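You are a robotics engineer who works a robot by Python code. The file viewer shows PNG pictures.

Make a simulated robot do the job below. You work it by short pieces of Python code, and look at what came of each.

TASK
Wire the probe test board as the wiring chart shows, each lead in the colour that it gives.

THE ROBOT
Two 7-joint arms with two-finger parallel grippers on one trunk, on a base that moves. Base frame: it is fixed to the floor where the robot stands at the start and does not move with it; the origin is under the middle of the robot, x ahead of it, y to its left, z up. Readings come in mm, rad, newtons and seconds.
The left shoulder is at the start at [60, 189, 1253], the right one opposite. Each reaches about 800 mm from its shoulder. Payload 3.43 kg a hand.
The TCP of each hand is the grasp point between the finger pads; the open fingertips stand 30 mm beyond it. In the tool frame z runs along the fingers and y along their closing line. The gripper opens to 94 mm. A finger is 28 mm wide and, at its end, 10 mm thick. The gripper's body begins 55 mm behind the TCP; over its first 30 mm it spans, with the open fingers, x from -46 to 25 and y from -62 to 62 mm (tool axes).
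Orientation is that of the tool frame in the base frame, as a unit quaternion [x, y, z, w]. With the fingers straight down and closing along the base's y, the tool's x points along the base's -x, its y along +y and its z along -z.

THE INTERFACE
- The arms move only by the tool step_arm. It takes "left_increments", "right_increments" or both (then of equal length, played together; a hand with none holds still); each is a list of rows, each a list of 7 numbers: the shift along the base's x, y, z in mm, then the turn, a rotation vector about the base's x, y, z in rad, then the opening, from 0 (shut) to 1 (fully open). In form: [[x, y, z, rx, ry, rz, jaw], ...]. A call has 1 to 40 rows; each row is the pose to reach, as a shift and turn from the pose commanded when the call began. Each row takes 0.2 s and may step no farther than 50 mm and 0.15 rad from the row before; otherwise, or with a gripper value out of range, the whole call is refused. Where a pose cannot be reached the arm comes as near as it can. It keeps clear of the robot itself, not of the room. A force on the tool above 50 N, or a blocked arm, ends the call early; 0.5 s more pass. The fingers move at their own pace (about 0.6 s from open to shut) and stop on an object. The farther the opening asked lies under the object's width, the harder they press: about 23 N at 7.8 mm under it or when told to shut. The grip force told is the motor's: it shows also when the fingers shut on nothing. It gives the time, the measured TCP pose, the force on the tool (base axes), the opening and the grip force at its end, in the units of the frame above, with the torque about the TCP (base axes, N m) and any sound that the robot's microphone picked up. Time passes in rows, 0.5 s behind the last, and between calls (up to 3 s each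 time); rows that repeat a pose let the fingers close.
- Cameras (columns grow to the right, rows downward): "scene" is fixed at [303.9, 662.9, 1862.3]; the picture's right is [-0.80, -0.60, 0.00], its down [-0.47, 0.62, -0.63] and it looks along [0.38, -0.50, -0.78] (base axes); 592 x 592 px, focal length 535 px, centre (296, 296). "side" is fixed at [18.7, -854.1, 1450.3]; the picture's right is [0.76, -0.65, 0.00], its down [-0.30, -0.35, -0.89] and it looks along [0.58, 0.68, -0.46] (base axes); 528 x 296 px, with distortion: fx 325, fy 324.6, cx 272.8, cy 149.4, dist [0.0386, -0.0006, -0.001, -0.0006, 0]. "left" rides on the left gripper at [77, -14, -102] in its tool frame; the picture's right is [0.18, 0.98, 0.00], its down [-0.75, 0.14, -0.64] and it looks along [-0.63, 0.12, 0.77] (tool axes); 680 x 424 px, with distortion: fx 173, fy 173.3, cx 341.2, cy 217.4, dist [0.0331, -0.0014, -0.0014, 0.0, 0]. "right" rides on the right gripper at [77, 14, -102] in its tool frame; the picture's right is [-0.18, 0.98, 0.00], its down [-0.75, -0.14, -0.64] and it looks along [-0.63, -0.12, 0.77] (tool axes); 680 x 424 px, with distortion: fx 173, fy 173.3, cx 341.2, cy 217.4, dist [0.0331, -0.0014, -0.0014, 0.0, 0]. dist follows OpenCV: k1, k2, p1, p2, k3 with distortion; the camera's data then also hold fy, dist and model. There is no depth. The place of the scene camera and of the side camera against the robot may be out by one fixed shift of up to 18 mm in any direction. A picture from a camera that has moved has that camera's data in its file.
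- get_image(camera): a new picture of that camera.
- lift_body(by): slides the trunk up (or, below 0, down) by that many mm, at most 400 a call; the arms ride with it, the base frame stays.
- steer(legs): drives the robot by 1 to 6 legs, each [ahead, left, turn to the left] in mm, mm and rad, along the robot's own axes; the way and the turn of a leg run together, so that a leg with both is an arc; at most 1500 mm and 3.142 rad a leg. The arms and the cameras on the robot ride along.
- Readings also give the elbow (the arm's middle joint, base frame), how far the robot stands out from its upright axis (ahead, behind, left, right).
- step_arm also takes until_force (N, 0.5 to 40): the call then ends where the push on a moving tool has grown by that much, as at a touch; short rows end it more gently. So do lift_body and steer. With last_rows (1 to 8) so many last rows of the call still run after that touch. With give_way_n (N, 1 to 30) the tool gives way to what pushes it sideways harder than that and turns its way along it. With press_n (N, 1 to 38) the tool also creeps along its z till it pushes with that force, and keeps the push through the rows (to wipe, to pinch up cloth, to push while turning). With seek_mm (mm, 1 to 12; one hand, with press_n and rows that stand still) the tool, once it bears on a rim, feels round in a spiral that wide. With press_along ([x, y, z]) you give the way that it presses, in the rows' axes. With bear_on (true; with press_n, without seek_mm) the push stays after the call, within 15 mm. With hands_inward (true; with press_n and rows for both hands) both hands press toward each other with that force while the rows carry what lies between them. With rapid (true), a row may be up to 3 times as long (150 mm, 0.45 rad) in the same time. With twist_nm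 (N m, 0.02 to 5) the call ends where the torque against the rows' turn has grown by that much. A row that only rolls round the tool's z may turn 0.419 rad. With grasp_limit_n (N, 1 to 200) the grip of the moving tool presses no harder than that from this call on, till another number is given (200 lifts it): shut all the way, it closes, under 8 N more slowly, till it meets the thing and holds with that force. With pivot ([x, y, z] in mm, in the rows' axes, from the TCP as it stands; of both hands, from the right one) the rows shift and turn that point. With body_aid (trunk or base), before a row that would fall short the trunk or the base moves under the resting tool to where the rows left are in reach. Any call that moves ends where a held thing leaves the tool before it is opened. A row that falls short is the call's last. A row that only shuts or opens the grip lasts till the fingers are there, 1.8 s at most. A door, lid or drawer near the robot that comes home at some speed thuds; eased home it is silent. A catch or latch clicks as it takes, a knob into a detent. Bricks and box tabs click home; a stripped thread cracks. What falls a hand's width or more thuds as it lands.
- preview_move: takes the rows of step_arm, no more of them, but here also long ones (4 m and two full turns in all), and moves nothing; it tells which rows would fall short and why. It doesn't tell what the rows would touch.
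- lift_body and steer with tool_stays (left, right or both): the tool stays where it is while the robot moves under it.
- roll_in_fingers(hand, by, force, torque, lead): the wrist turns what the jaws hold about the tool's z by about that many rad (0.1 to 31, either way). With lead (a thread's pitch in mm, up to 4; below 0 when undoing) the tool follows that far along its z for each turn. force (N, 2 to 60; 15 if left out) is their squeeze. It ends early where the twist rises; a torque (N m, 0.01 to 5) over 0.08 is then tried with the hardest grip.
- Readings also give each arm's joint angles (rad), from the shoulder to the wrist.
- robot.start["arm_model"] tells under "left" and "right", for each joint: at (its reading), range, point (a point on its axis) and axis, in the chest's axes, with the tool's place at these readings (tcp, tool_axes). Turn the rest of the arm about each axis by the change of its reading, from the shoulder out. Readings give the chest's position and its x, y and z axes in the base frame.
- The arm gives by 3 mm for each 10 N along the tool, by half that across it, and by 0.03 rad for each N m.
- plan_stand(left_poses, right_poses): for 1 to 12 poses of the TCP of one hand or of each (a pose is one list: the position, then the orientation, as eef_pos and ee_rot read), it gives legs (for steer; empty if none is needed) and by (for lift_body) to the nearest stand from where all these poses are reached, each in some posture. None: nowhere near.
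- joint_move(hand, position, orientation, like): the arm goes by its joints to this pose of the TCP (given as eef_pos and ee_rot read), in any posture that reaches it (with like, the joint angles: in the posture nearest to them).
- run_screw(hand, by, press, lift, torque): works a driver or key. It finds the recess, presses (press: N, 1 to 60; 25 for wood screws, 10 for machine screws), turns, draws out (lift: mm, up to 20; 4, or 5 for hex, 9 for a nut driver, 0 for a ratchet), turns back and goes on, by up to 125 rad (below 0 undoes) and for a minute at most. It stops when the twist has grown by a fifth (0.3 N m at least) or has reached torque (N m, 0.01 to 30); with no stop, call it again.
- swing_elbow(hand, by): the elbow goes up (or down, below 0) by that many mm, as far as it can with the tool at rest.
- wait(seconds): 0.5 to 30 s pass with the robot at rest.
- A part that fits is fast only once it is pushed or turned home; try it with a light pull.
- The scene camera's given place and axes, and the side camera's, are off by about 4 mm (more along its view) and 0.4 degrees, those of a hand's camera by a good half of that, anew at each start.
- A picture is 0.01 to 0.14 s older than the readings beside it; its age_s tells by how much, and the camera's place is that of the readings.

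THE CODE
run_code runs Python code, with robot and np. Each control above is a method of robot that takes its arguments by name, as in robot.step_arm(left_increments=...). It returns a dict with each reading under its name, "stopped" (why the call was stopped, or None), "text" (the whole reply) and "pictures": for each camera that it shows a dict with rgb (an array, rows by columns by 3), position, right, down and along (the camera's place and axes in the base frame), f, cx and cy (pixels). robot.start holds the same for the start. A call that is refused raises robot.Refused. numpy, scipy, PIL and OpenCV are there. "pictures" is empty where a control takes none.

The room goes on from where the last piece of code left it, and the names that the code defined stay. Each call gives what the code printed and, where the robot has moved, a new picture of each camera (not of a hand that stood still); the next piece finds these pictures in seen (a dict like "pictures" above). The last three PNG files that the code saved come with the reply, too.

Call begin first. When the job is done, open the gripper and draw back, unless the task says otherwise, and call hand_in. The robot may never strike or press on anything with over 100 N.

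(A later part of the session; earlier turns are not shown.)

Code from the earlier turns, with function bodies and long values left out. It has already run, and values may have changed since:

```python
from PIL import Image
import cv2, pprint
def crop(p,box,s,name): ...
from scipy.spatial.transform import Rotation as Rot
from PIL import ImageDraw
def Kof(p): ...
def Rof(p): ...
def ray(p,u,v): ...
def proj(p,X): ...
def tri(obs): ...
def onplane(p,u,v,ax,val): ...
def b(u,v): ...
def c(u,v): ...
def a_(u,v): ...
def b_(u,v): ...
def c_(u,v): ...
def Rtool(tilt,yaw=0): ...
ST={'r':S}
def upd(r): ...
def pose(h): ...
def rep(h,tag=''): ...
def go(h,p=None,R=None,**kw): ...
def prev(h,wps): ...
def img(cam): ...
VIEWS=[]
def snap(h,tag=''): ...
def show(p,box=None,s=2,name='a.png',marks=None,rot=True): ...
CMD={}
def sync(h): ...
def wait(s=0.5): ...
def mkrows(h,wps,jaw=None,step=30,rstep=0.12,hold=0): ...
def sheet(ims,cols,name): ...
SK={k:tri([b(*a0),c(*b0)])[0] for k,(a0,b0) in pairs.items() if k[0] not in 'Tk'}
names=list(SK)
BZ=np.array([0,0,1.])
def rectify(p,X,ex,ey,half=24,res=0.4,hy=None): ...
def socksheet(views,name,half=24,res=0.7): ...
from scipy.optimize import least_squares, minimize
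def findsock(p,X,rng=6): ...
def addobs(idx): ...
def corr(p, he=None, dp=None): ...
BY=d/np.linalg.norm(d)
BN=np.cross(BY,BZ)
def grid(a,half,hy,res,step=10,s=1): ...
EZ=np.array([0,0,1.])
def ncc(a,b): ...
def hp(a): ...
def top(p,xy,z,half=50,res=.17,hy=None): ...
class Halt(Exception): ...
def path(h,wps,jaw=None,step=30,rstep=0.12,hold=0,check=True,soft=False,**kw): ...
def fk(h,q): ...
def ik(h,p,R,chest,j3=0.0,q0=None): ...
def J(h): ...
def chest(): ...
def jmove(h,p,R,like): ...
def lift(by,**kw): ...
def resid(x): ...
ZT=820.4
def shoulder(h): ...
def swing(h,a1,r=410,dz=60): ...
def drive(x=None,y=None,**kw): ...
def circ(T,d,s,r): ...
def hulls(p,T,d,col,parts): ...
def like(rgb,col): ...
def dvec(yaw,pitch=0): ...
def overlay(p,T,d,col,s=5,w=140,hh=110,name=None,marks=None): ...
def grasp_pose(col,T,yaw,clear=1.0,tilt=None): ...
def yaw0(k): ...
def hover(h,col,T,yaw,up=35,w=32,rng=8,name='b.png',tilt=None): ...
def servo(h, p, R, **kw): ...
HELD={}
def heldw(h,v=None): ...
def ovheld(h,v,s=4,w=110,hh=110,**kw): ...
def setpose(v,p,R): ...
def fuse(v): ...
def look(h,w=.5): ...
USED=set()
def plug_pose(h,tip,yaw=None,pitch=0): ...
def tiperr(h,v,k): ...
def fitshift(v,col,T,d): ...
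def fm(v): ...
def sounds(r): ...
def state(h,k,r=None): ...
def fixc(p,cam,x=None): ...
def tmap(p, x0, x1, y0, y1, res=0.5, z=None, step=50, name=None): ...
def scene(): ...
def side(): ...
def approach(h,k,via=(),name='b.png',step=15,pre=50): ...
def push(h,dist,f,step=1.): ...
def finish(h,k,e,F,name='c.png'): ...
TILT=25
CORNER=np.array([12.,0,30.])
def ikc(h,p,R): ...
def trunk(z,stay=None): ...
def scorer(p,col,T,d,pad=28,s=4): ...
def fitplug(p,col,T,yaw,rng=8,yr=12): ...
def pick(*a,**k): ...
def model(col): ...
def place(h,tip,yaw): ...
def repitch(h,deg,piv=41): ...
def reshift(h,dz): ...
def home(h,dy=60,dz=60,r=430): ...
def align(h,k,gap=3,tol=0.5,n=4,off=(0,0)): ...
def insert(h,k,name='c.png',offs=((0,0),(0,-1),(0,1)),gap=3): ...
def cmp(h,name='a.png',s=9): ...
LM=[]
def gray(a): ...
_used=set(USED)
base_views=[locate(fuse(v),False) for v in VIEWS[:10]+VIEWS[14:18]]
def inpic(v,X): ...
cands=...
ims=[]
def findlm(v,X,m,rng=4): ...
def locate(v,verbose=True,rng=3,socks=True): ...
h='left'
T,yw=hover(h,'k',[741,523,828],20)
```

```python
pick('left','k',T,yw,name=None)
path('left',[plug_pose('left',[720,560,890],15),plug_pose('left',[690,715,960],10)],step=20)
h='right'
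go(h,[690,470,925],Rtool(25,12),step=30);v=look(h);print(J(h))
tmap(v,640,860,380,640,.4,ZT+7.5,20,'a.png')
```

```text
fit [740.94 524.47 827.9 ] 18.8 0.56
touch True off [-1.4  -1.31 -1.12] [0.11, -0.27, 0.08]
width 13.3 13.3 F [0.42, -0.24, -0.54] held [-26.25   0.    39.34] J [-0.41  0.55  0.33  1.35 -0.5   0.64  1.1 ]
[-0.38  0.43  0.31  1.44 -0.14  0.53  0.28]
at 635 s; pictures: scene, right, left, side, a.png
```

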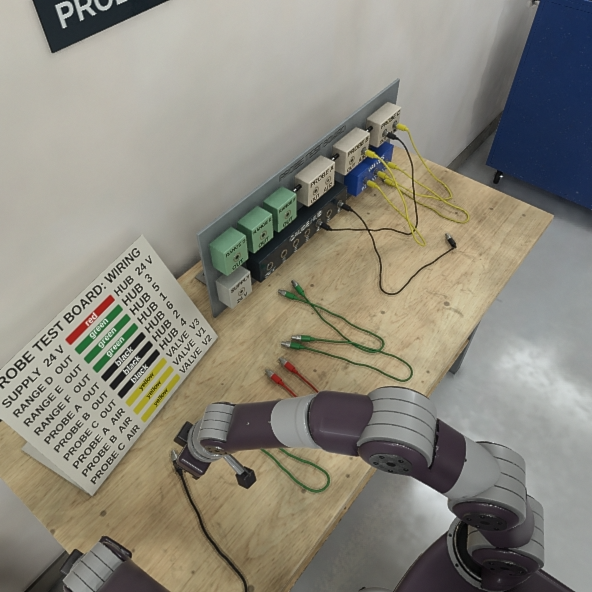

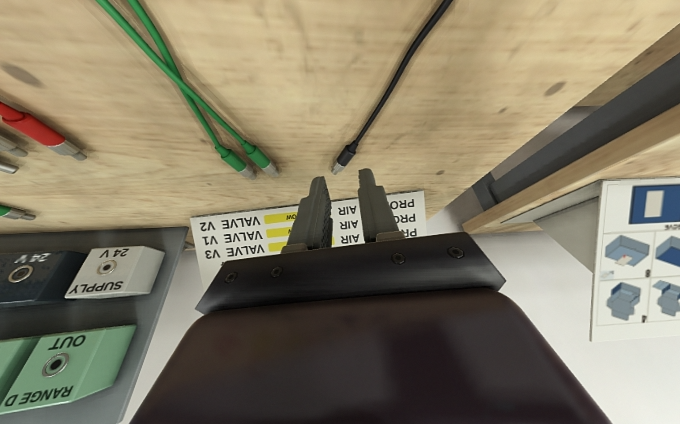

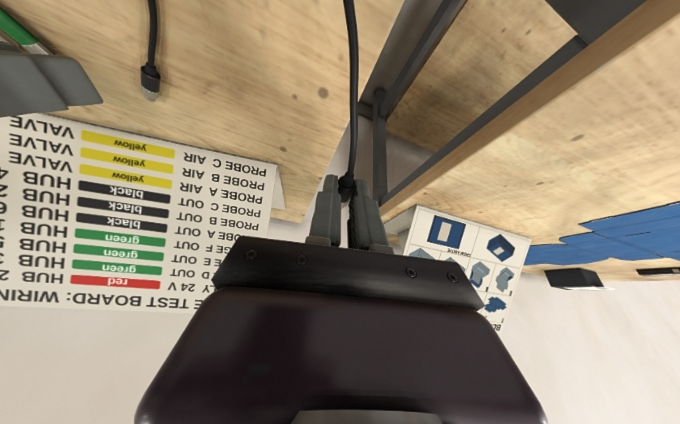

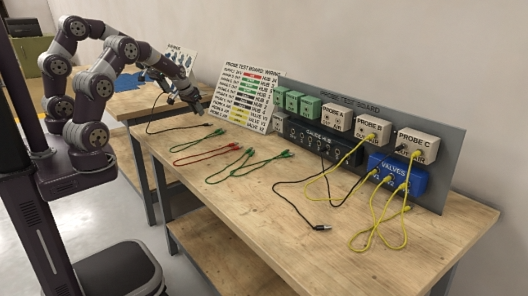

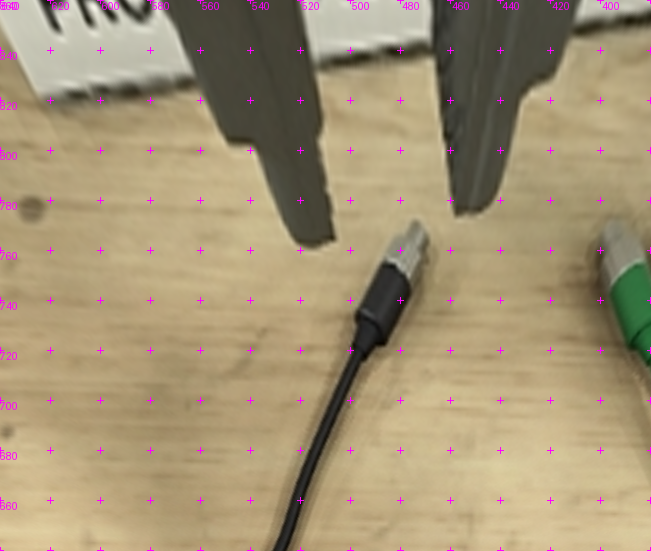

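```python
T,yw=hover(h,'k',[768,473,828],-26,name=None)
pick(h,'k',T,yw)
path(h,[plug_pose(h,[700,440,970],0)],step=20)
path('left',[plug_pose('left',[700,670,970],0)],step=20)
trunk(1160)
drive(x=145,y=-230)
print(heldw('left')[0],heldw('right')[0],ST['r']['left_gripper_width'],ST['r']['right_gripper_width'])
trunk(1070)
h='left'
path(h,[plug_pose(h,[760,-60,950])],step=20)
v=look(h);cmp(h,'c.png')
```

```text
fit [765.72 471.9  827.9 ] -27.6 0.72 J [-0.48  0.76  0.25  1.06 -0.47  0.86  1.21]
fit [767.51 471.56 827.9 ] -28.0 0.68
touch True off [ 0.25  0.25 -0.09] [0.01, -0.1, 0.35]
width 13.9 13.9 F [-0.18, -0.12, -0.24] held [-25.35   0.35  38.97] J [-0.48  0.76  0.25  1.06 -0.47  0.87  1.26]
base [140.4, -235.9, 0.003]
[ 710.29  -41.56 1128.94] [ 703.38 -271.85 1129.84] 13.4 13.9
at 663 s; pictures: scene, right, left, side, a.png, c.png
```

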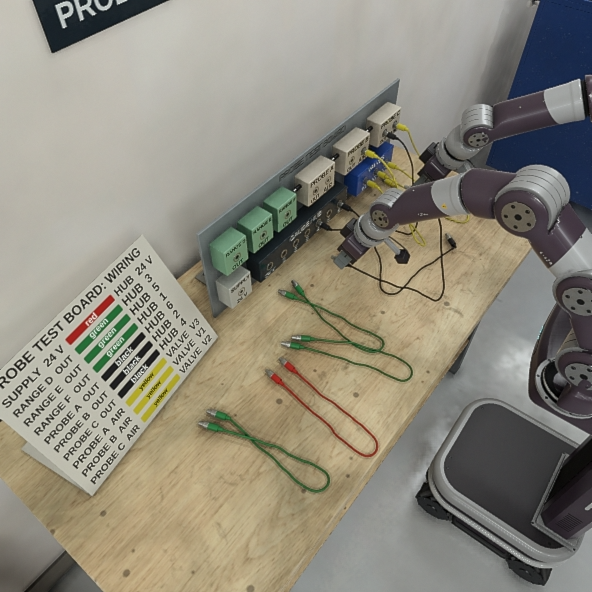

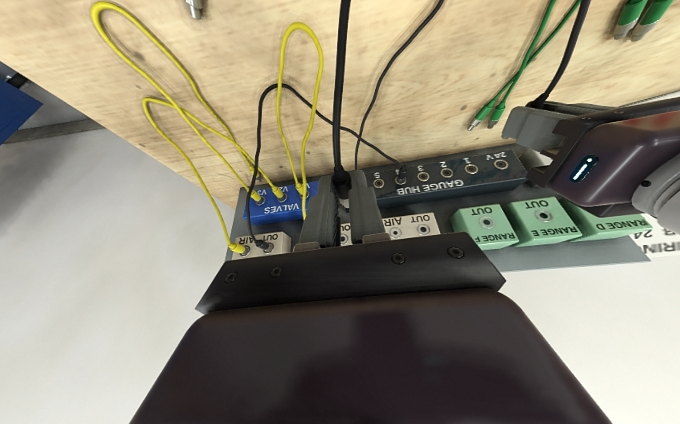

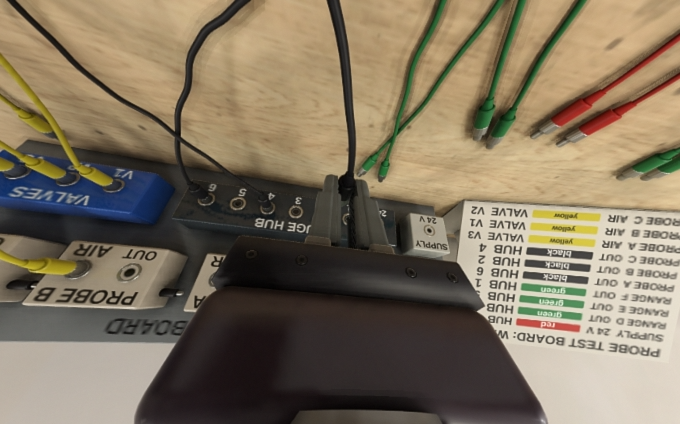

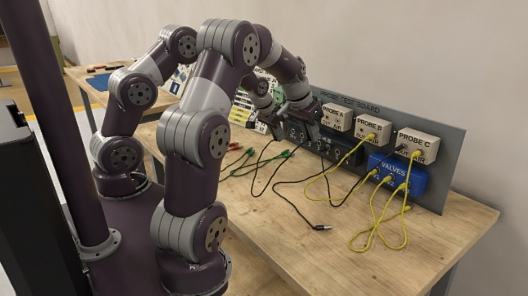

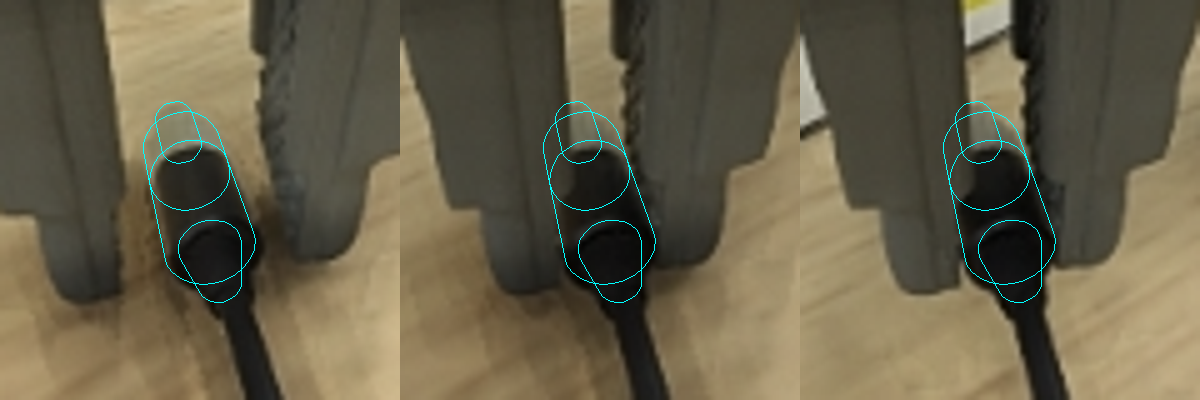

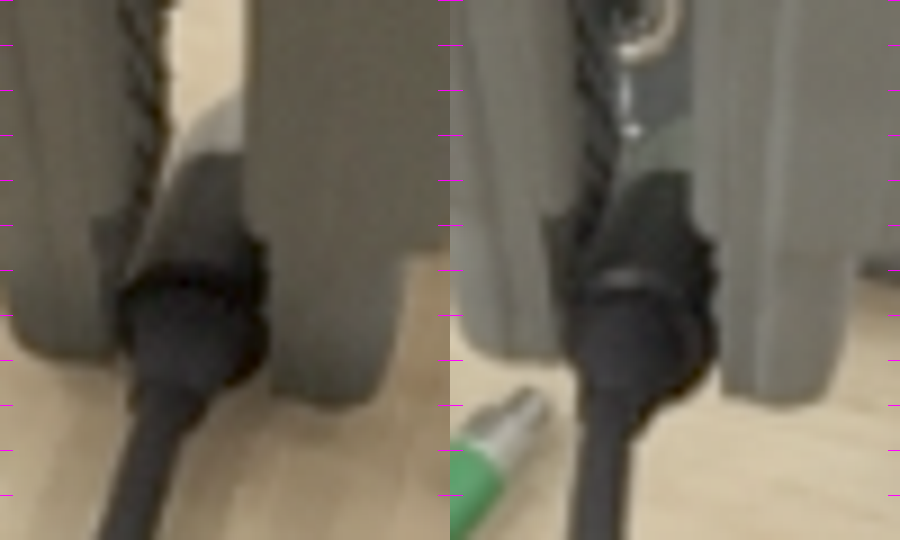

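```python
reshift(h,-.65);repitch(h,3.5)
approach(h,'H2',name=None)
print(prev(h,[plug_pose(h,SK['H2']+BN*24)]))
insert(h,'H2')
path('left',[(CMD['left'][0]+[-60,0,60],Rtool(28)),home('left',100,20)],step=30)
trunk(1170,'right')
h='right'
approach(h,'Bo',[plug_pose(h,[760,-295,1045])]);cmp(h)
print(prev(h,[plug_pose(h,SK['Bo']+BN*24)]))
```

```text
locate 17 [-0.2   0.04  1.03] rms 0.1
(array([-22.22,  -2.26,  -1.1 ]), array([0.33, 0.03])) J [-0.07  0.8   0.23  1.13 -0.04  0.48  0.07] F [0.09, 0.0, 0.03] w 13.4
every row is in reach
aligned [-1.77 -0.31 -0.32] 3
first (0, 0) [ 2.29 -0.27  1.17] [-0.16 -1.1   0.57] []
aligned [-2.9   0.22 -0.09] 2
first (0, -1) [ 1.75 -0.77 -2.13] [-1.76  0.49  0.05] []
aligned [-3.39  0.28 -0.4 ] 1
first (0, 1) [ 6.76 -0.1   0.62] [-1.15  0.37 -0.17] []
home [12.56 -0.14  0.51] [-7.45  0.06  0.63] ['heard: snap'] True
pull [12.49 -0.13  0.61] [ 4.29 -0.76 -0.33] []
again [12.53 -0.12  0.52] [-2.87 -1.32  0.86] []
released H2 []
locate 25 [-0.78 -0.19 -0.03] rms 0.3
(array([-20.22,   0.65,   1.12]), array([-0.07, -0.16])) J [-0.23  0.87  0.17  0.99 -0.17  0.7   0.37] F [-0.26, -0.38, -0.42] w 13.8
every row is in reach
at 707 s; pictures: scene, right, left, side, c.png, b.png, a.png
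```

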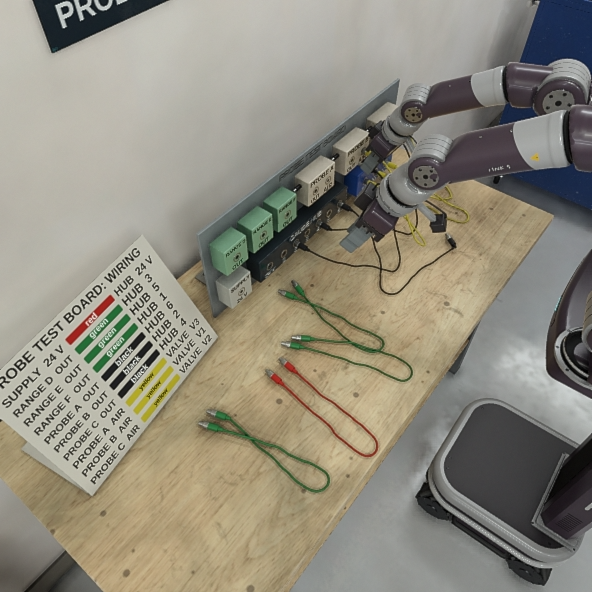

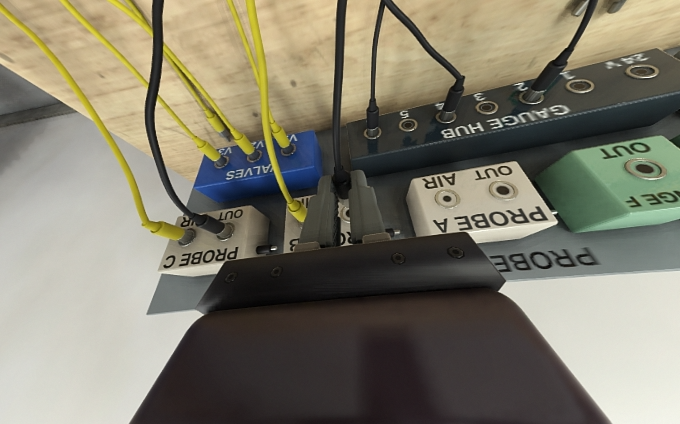

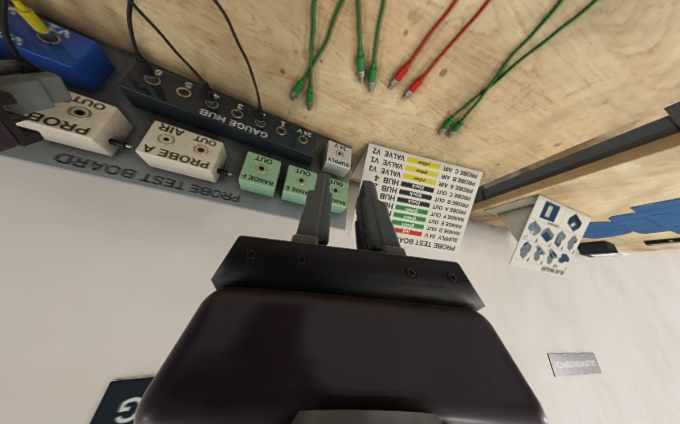

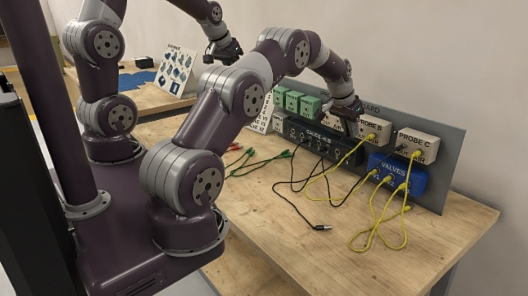

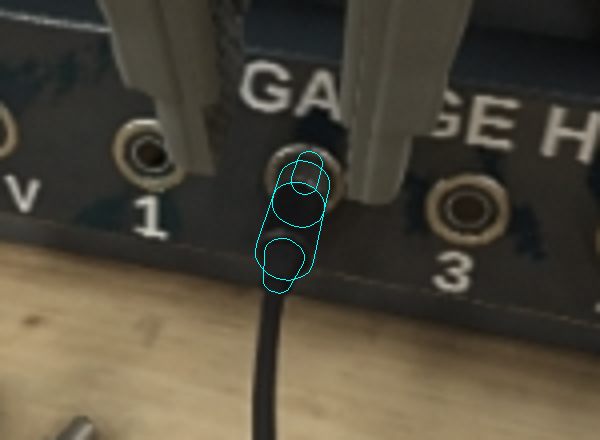

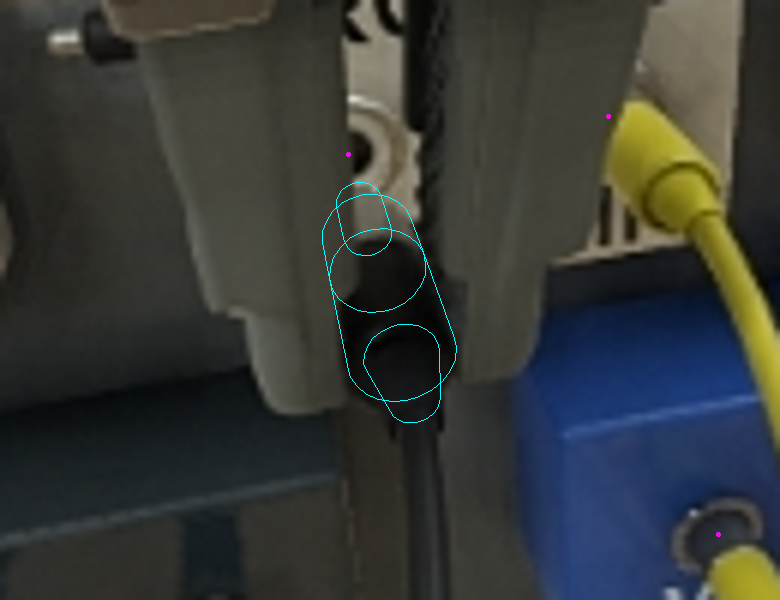

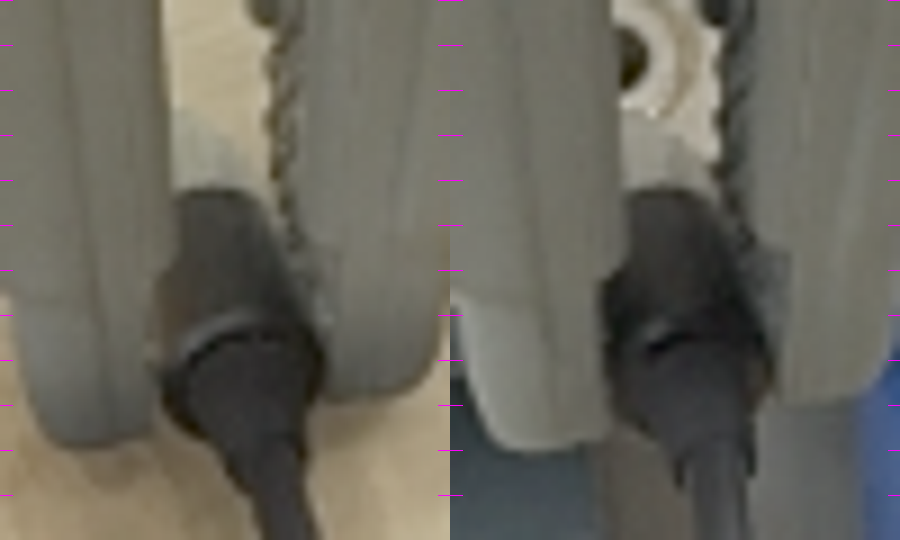

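```python
HELD[h]['T']=HELD[h]['T']-HELD[h]['d']*2
insert(h,'Bo')
path(h,[(CMD[h][0]+[-60,0,50],Rtool(28)),home(h,40,0)],step=30)
drive(x=135,y=40);trunk(1060)
h='left'
go(h,[660,90,960],Rtool(18,0),step=25);v=look(h);print(J(h))
tmap(v,540,880,-130,240,.35,ZT+2.5,20,'a.png')
```

```text
aligned [-3.1  -0.49 -0.19] 2
first (0, 0) [3.21 0.2  0.19] [-1.91  0.08 -0.36] []
home [9.29 0.09 0.24] [-7.78 -0.97  1.88] ['heard: snap'] True
pull [9.21 0.09 0.28] [ 3.13 -1.71 -0.44] []
again [9.25 0.08 0.26] [-1.82 -0.3   0.84] []
released Bo []
base [137.0, 44.2, 0.006]
[-0.35  0.42  0.31  1.52 -0.19  0.6   0.49]
at 740 s; pictures: scene, right, left, side, c.png, a.png
```

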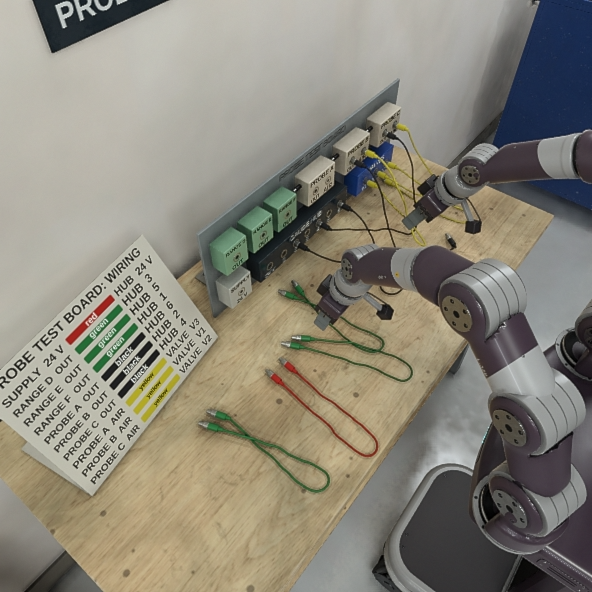

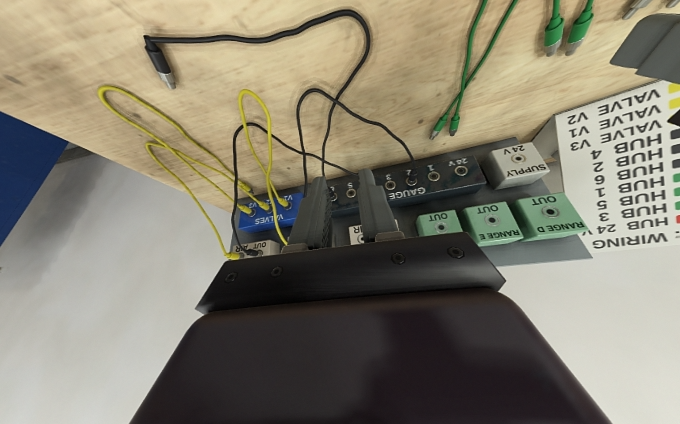

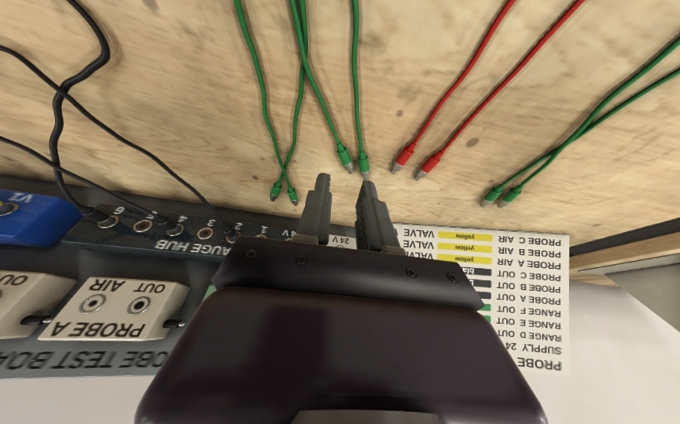

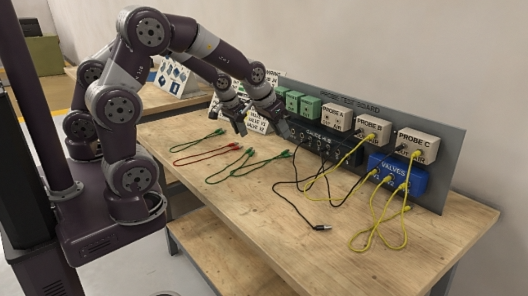

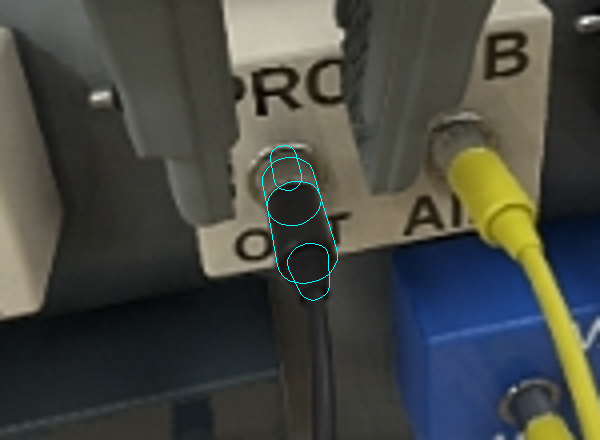

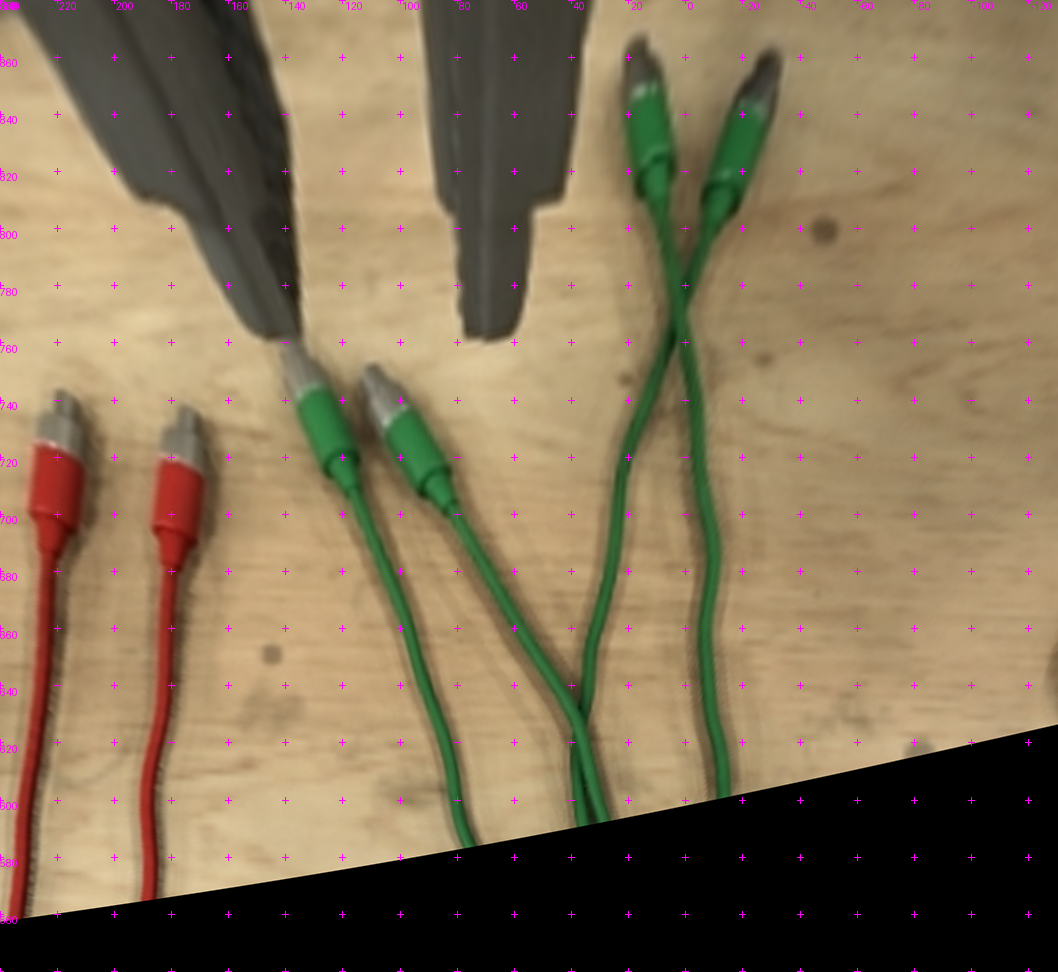

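```python
_m=model
def model(col):
    m=_m(col);m['corner']-=1.2;return m
go('left',*home('left',120,0),step=30)
drive(x=150,y=110)
h='right'
go(h,[770,0,930],Rtool(25,8),step=25)
T,yw=hover(h,'g',[856,16,828],11,name='b.png')
pick(h,'g',T,yw)
path(h,[plug_pose(h,[810,-20,900],0),plug_pose(h,[700,-120,980],0)],step=20)
drive(y=-10)
h='left'
go(h,[740,30,930],Rtool(25,-10),step=30);v=look(h);print(J(h),heldw('right')[0])
tmap(v,680,900,-130,160,.4,ZT+7.5,20,'c.png')
```

```text
base [151.0, 106.4, 0.005]
fit [855.65  21.1  827.9 ] 9.1 0.65 J [-0.13  0.9   0.24  1.01  0.04  0.55 -0.08]
fit [854.23  18.08 827.9 ] 8.1 0.61
touch True off [ 1.23  2.3  -0.63] [-0.24, -0.27, -0.14]
width 13.6 13.5 F [-0.05, 0.24, -0.39] held [-22.81   0.35  37.62] J [-0.15  0.9   0.25  1.02 -0.01  0.54  0.02]
base [148.6, -5.0, 0.005]
[-0.31  0.59  0.31  1.34 -0.13  0.46  0.23] [ 699.95 -235.01  980.16]
at 769 s; pictures: scene, right, left, side, b.png, a.png, c.png
```

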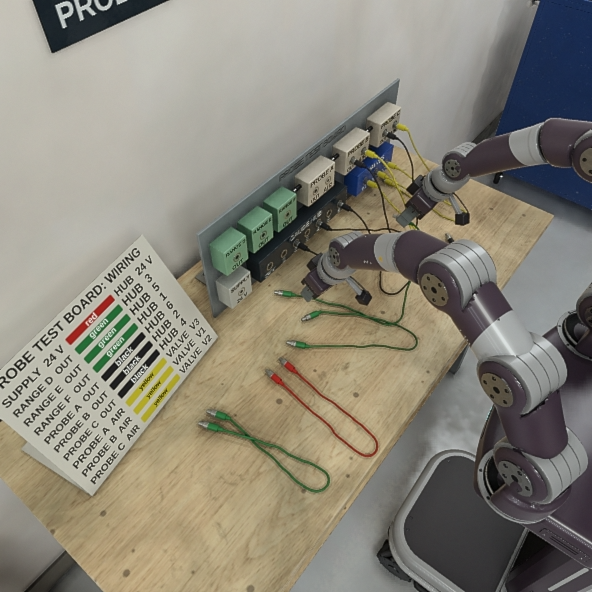

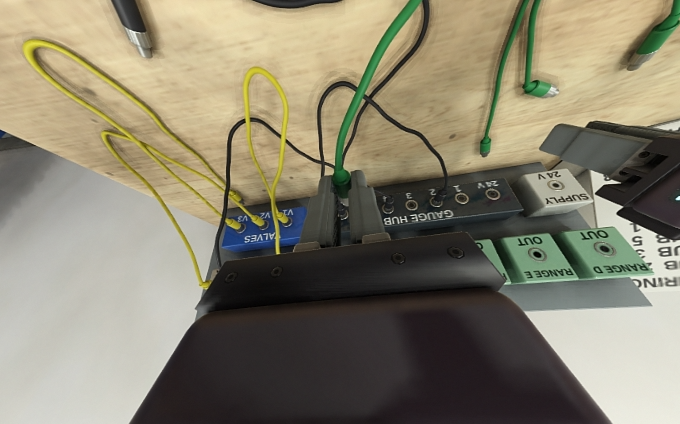

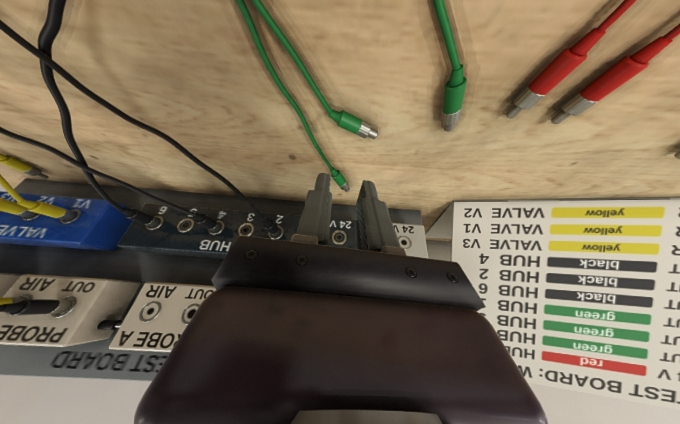

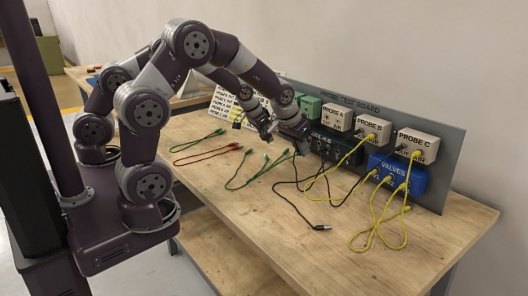

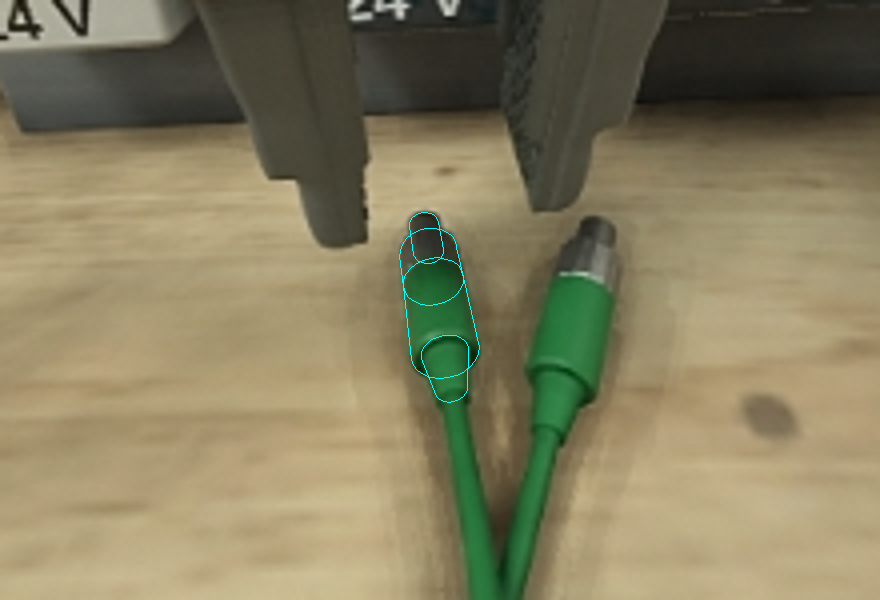

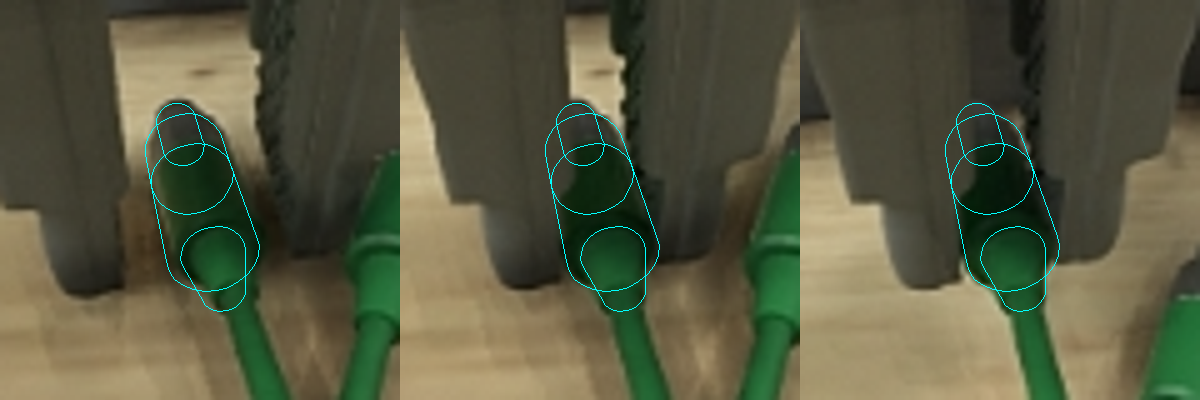

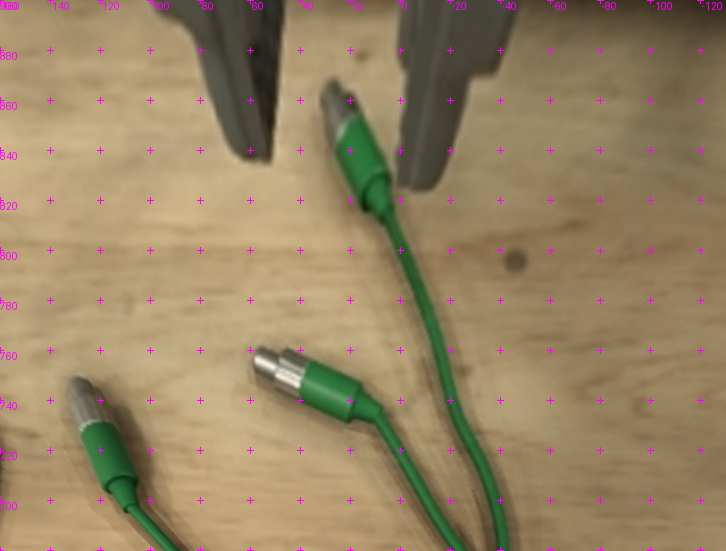

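```python
DY=[0.]
def grasp_pose(col,T,yaw,clear=1.0,tilt=None):
    R=Rtool(tilt or TILT,yaw+DY[0]);c=np.array([T[0],T[1],ZT+clear])-dvec(yaw)*(model(col)['corner']-7)-dvec(yaw+DY[0])*7
    return c-R.apply(CORNER),R
drive(y=-90,tool_stays='both')
DY[0]=-10
T,yw=hover(h,'g',[864,28,828],24,name=None,tilt=27)
pick(h,'g',T,yw,w=30,tilt=27);DY[0]=0
approach(h,'H1',[plug_pose(h,[830,10,870],5),plug_pose(h,[815,-20,900])],pre=50)
print(prev(h,[plug_pose(h,SK['H1']+BN*24)]))
```

```text
base [150.8, -88.4, 0.004]
fit [861.26  26.17 827.9 ] 25.3 0.57 J [-0.22  0.96  0.21  0.94 -0.36  0.63  0.7 ]
fit [862.13  27.31 827.9 ] 25.6 0.55
touch True off [ 1.43  1.44 -0.94] [-0.35, -0.2, 0.32]
width 13.7 13.7 F [-0.37, 0.12, -0.36] held [-22.08   0.    38.75] J [-0.21  0.96  0.22  0.94 -0.36  0.63  0.74]
locate 17 [-1.03 -0.76  0.5 ] rms 0.175
(array([-20.84,  -1.34,  -0.41]), array([0.43, 0.13])) J [-0.25  0.88  0.19  0.99 -0.17  0.63  0.34] F [-0.2, 0.07, -0.23] w 13.7
every row is in reach
at 787 s; pictures: scene, left, side, a.png, b.png
```

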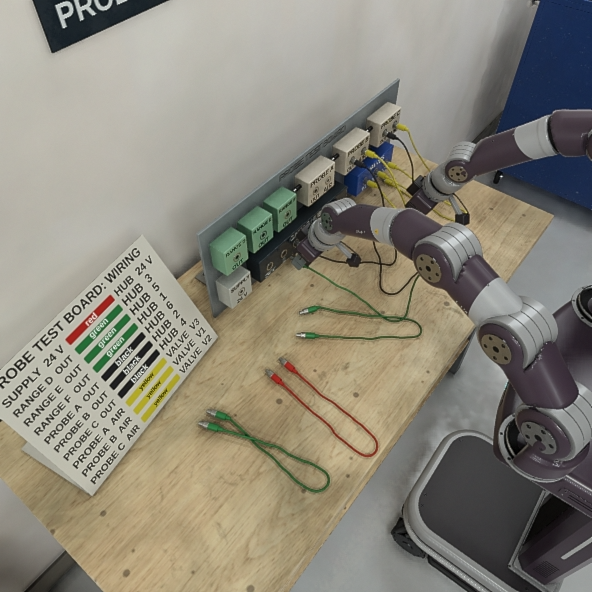

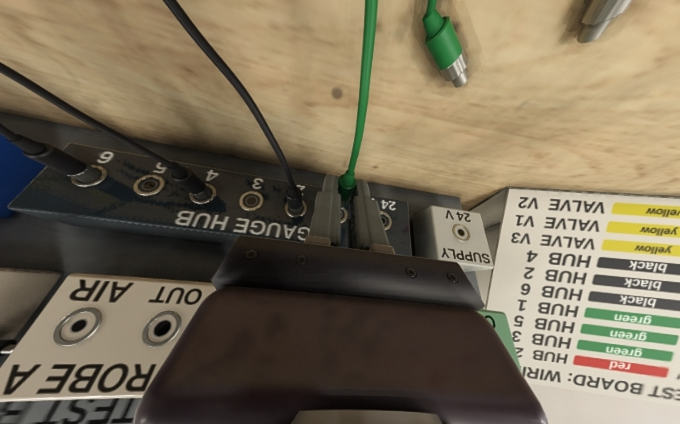

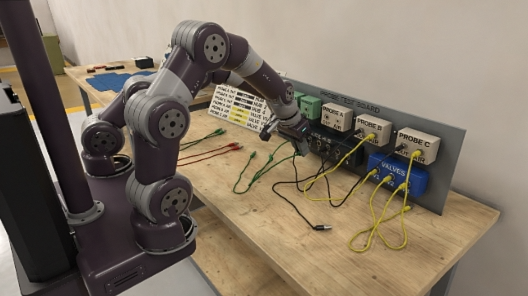

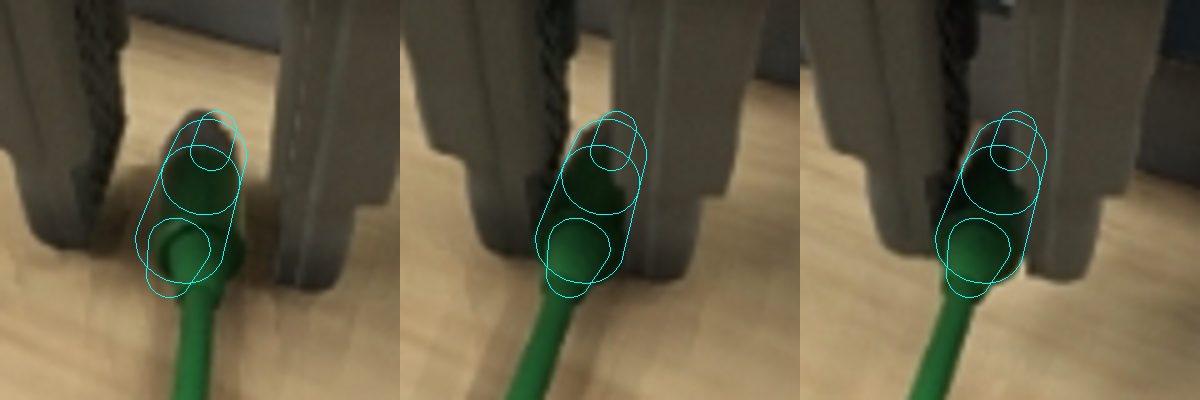

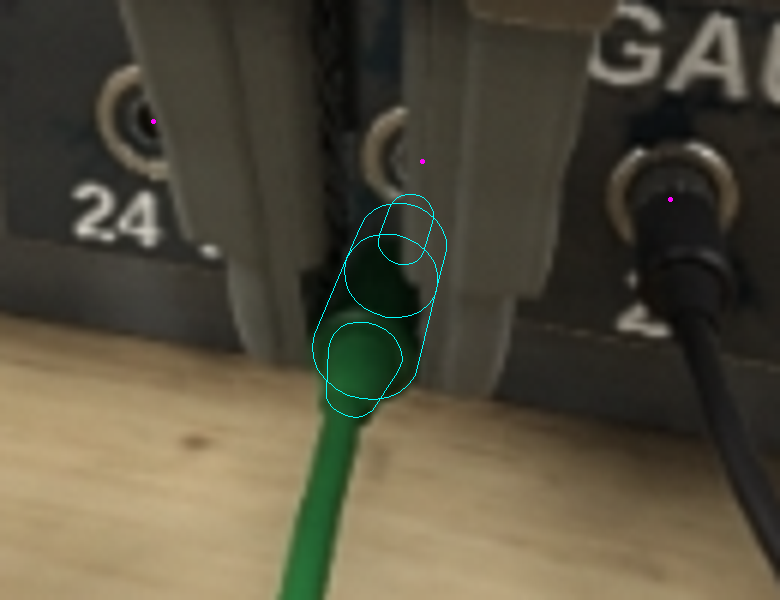

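```python
insert(h,'H1',offs=((0,0),(0,.9),(0,-.9)))
path('left',[(CMD['left'][0]+[-60,0,60],Rtool(28)),home('left',130,20)],step=30)
h='right'
trunk(1130);drive(y=80);trunk(1170,'right')
approach(h,'F',[plug_pose(h,[760,-55,1035])]);cmp(h)
print(prev(h,[plug_pose(h,SK['F']+BN*24)]))
```

```text
aligned [-2.78  0.26  0.02] 2
first (0, 0) [ 3.83 -0.14  1.29] [-1.76 -0.35  1.63] []
home [ 9.66 -0.11  1.18] [-8.57  1.46  3.17] ['heard: snap'] True
pull [ 9.62 -0.13  1.22] [3.86 0.36 0.9 ] []
again [ 9.63 -0.13  1.2 ] [-1.68  1.81  0.29] []
released H1 []
base [146.3, 73.0, -0.003]
locate 31 [-0.15  0.06 -0.05] rms 0.125
(array([-20.91,   0.25,   0.38]), array([0.16, 0.08])) J [-0.13  0.83  0.22  1.   -0.11  0.67  0.23] F [-0.51, -0.05, -0.46] w 13.5
every row is in reach
at 819 s; pictures: scene, right, left, side, c.png, b.png, a.png
```

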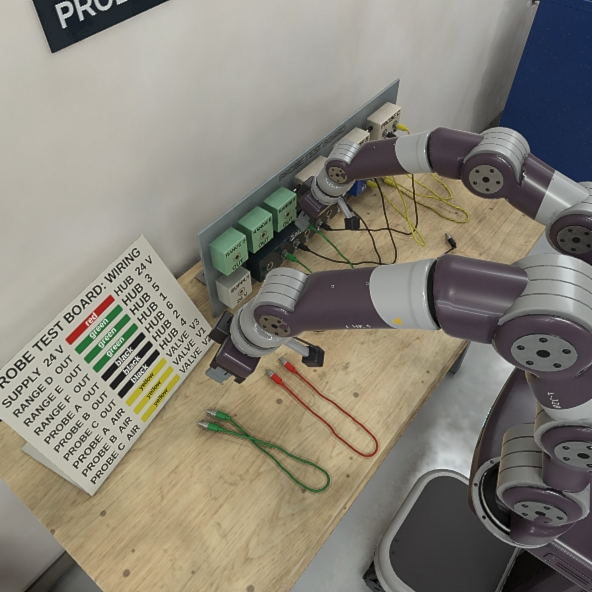

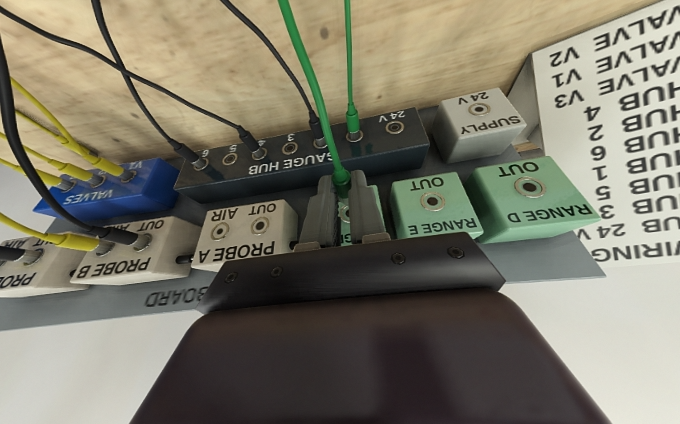

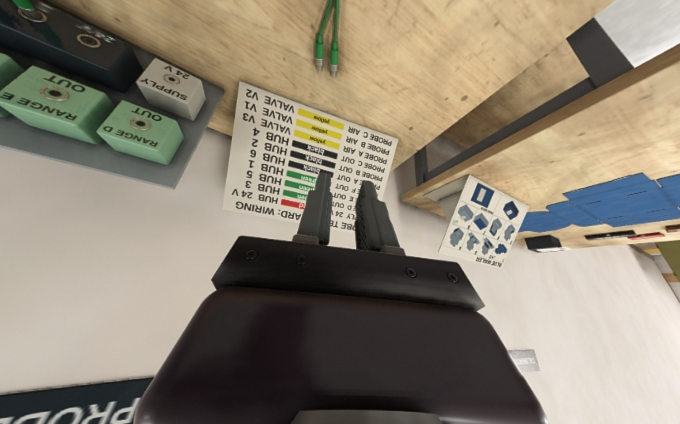

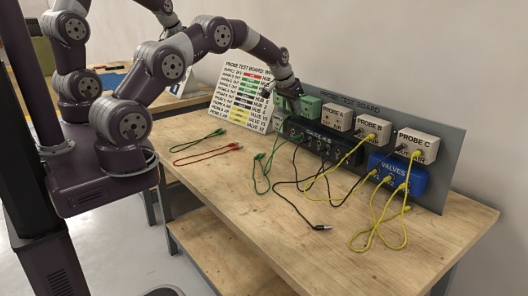

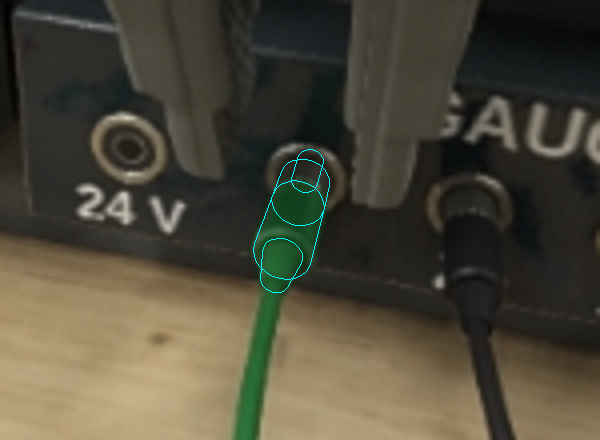

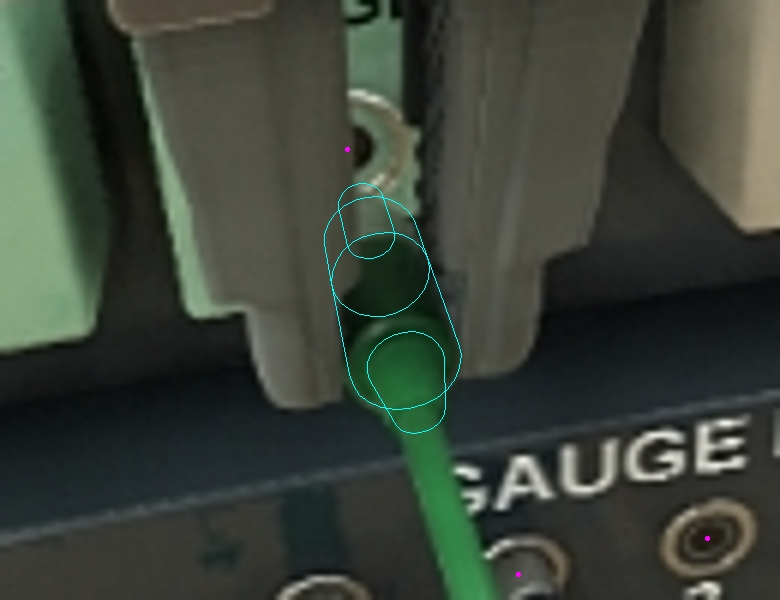

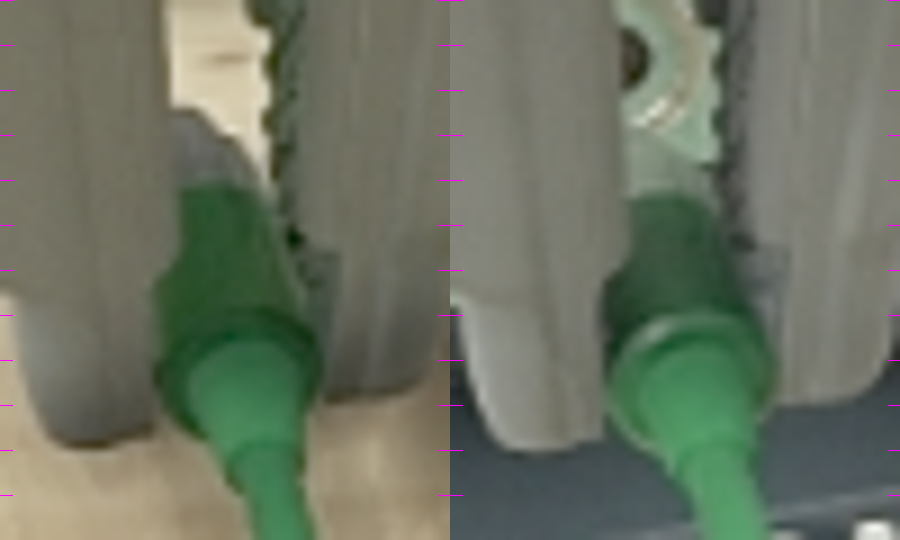

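```python
reshift(h,-.2);repitch(h,2.8)
go(h,*plug_pose(h,SK['F']-BN*8),step=6,hold=1)
insert(h,'F',offs=((0,0),(0,.9),(0,-.9)))
path(h,[(CMD[h][0]+[-60,0,50],Rtool(28)),home(h,0,-20)],step=30)
swing('left',80,dz=20)
v=look(h);tmap(v,480,900,-420,260,.55,ZT+2.5,50,'a.png')
```

```text
aligned [-3.05 -0.24 -0.37] 3
first (0, 0) [ 2.9  -0.21  0.37] [-2.04 -2.68  2.01] []
home [10.57 -0.36 -0.06] [-8.85 -2.01  2.35] ['heard: snap'] True
pull [10.44 -0.29  0.11] [ 3.56 -2.22  1.96] []
again [10.44 -0.28  0.06] [-1.45 -2.95  2.25] []
released F []
at 848 s; pictures: scene, right, left, side, c.png, a.png
```

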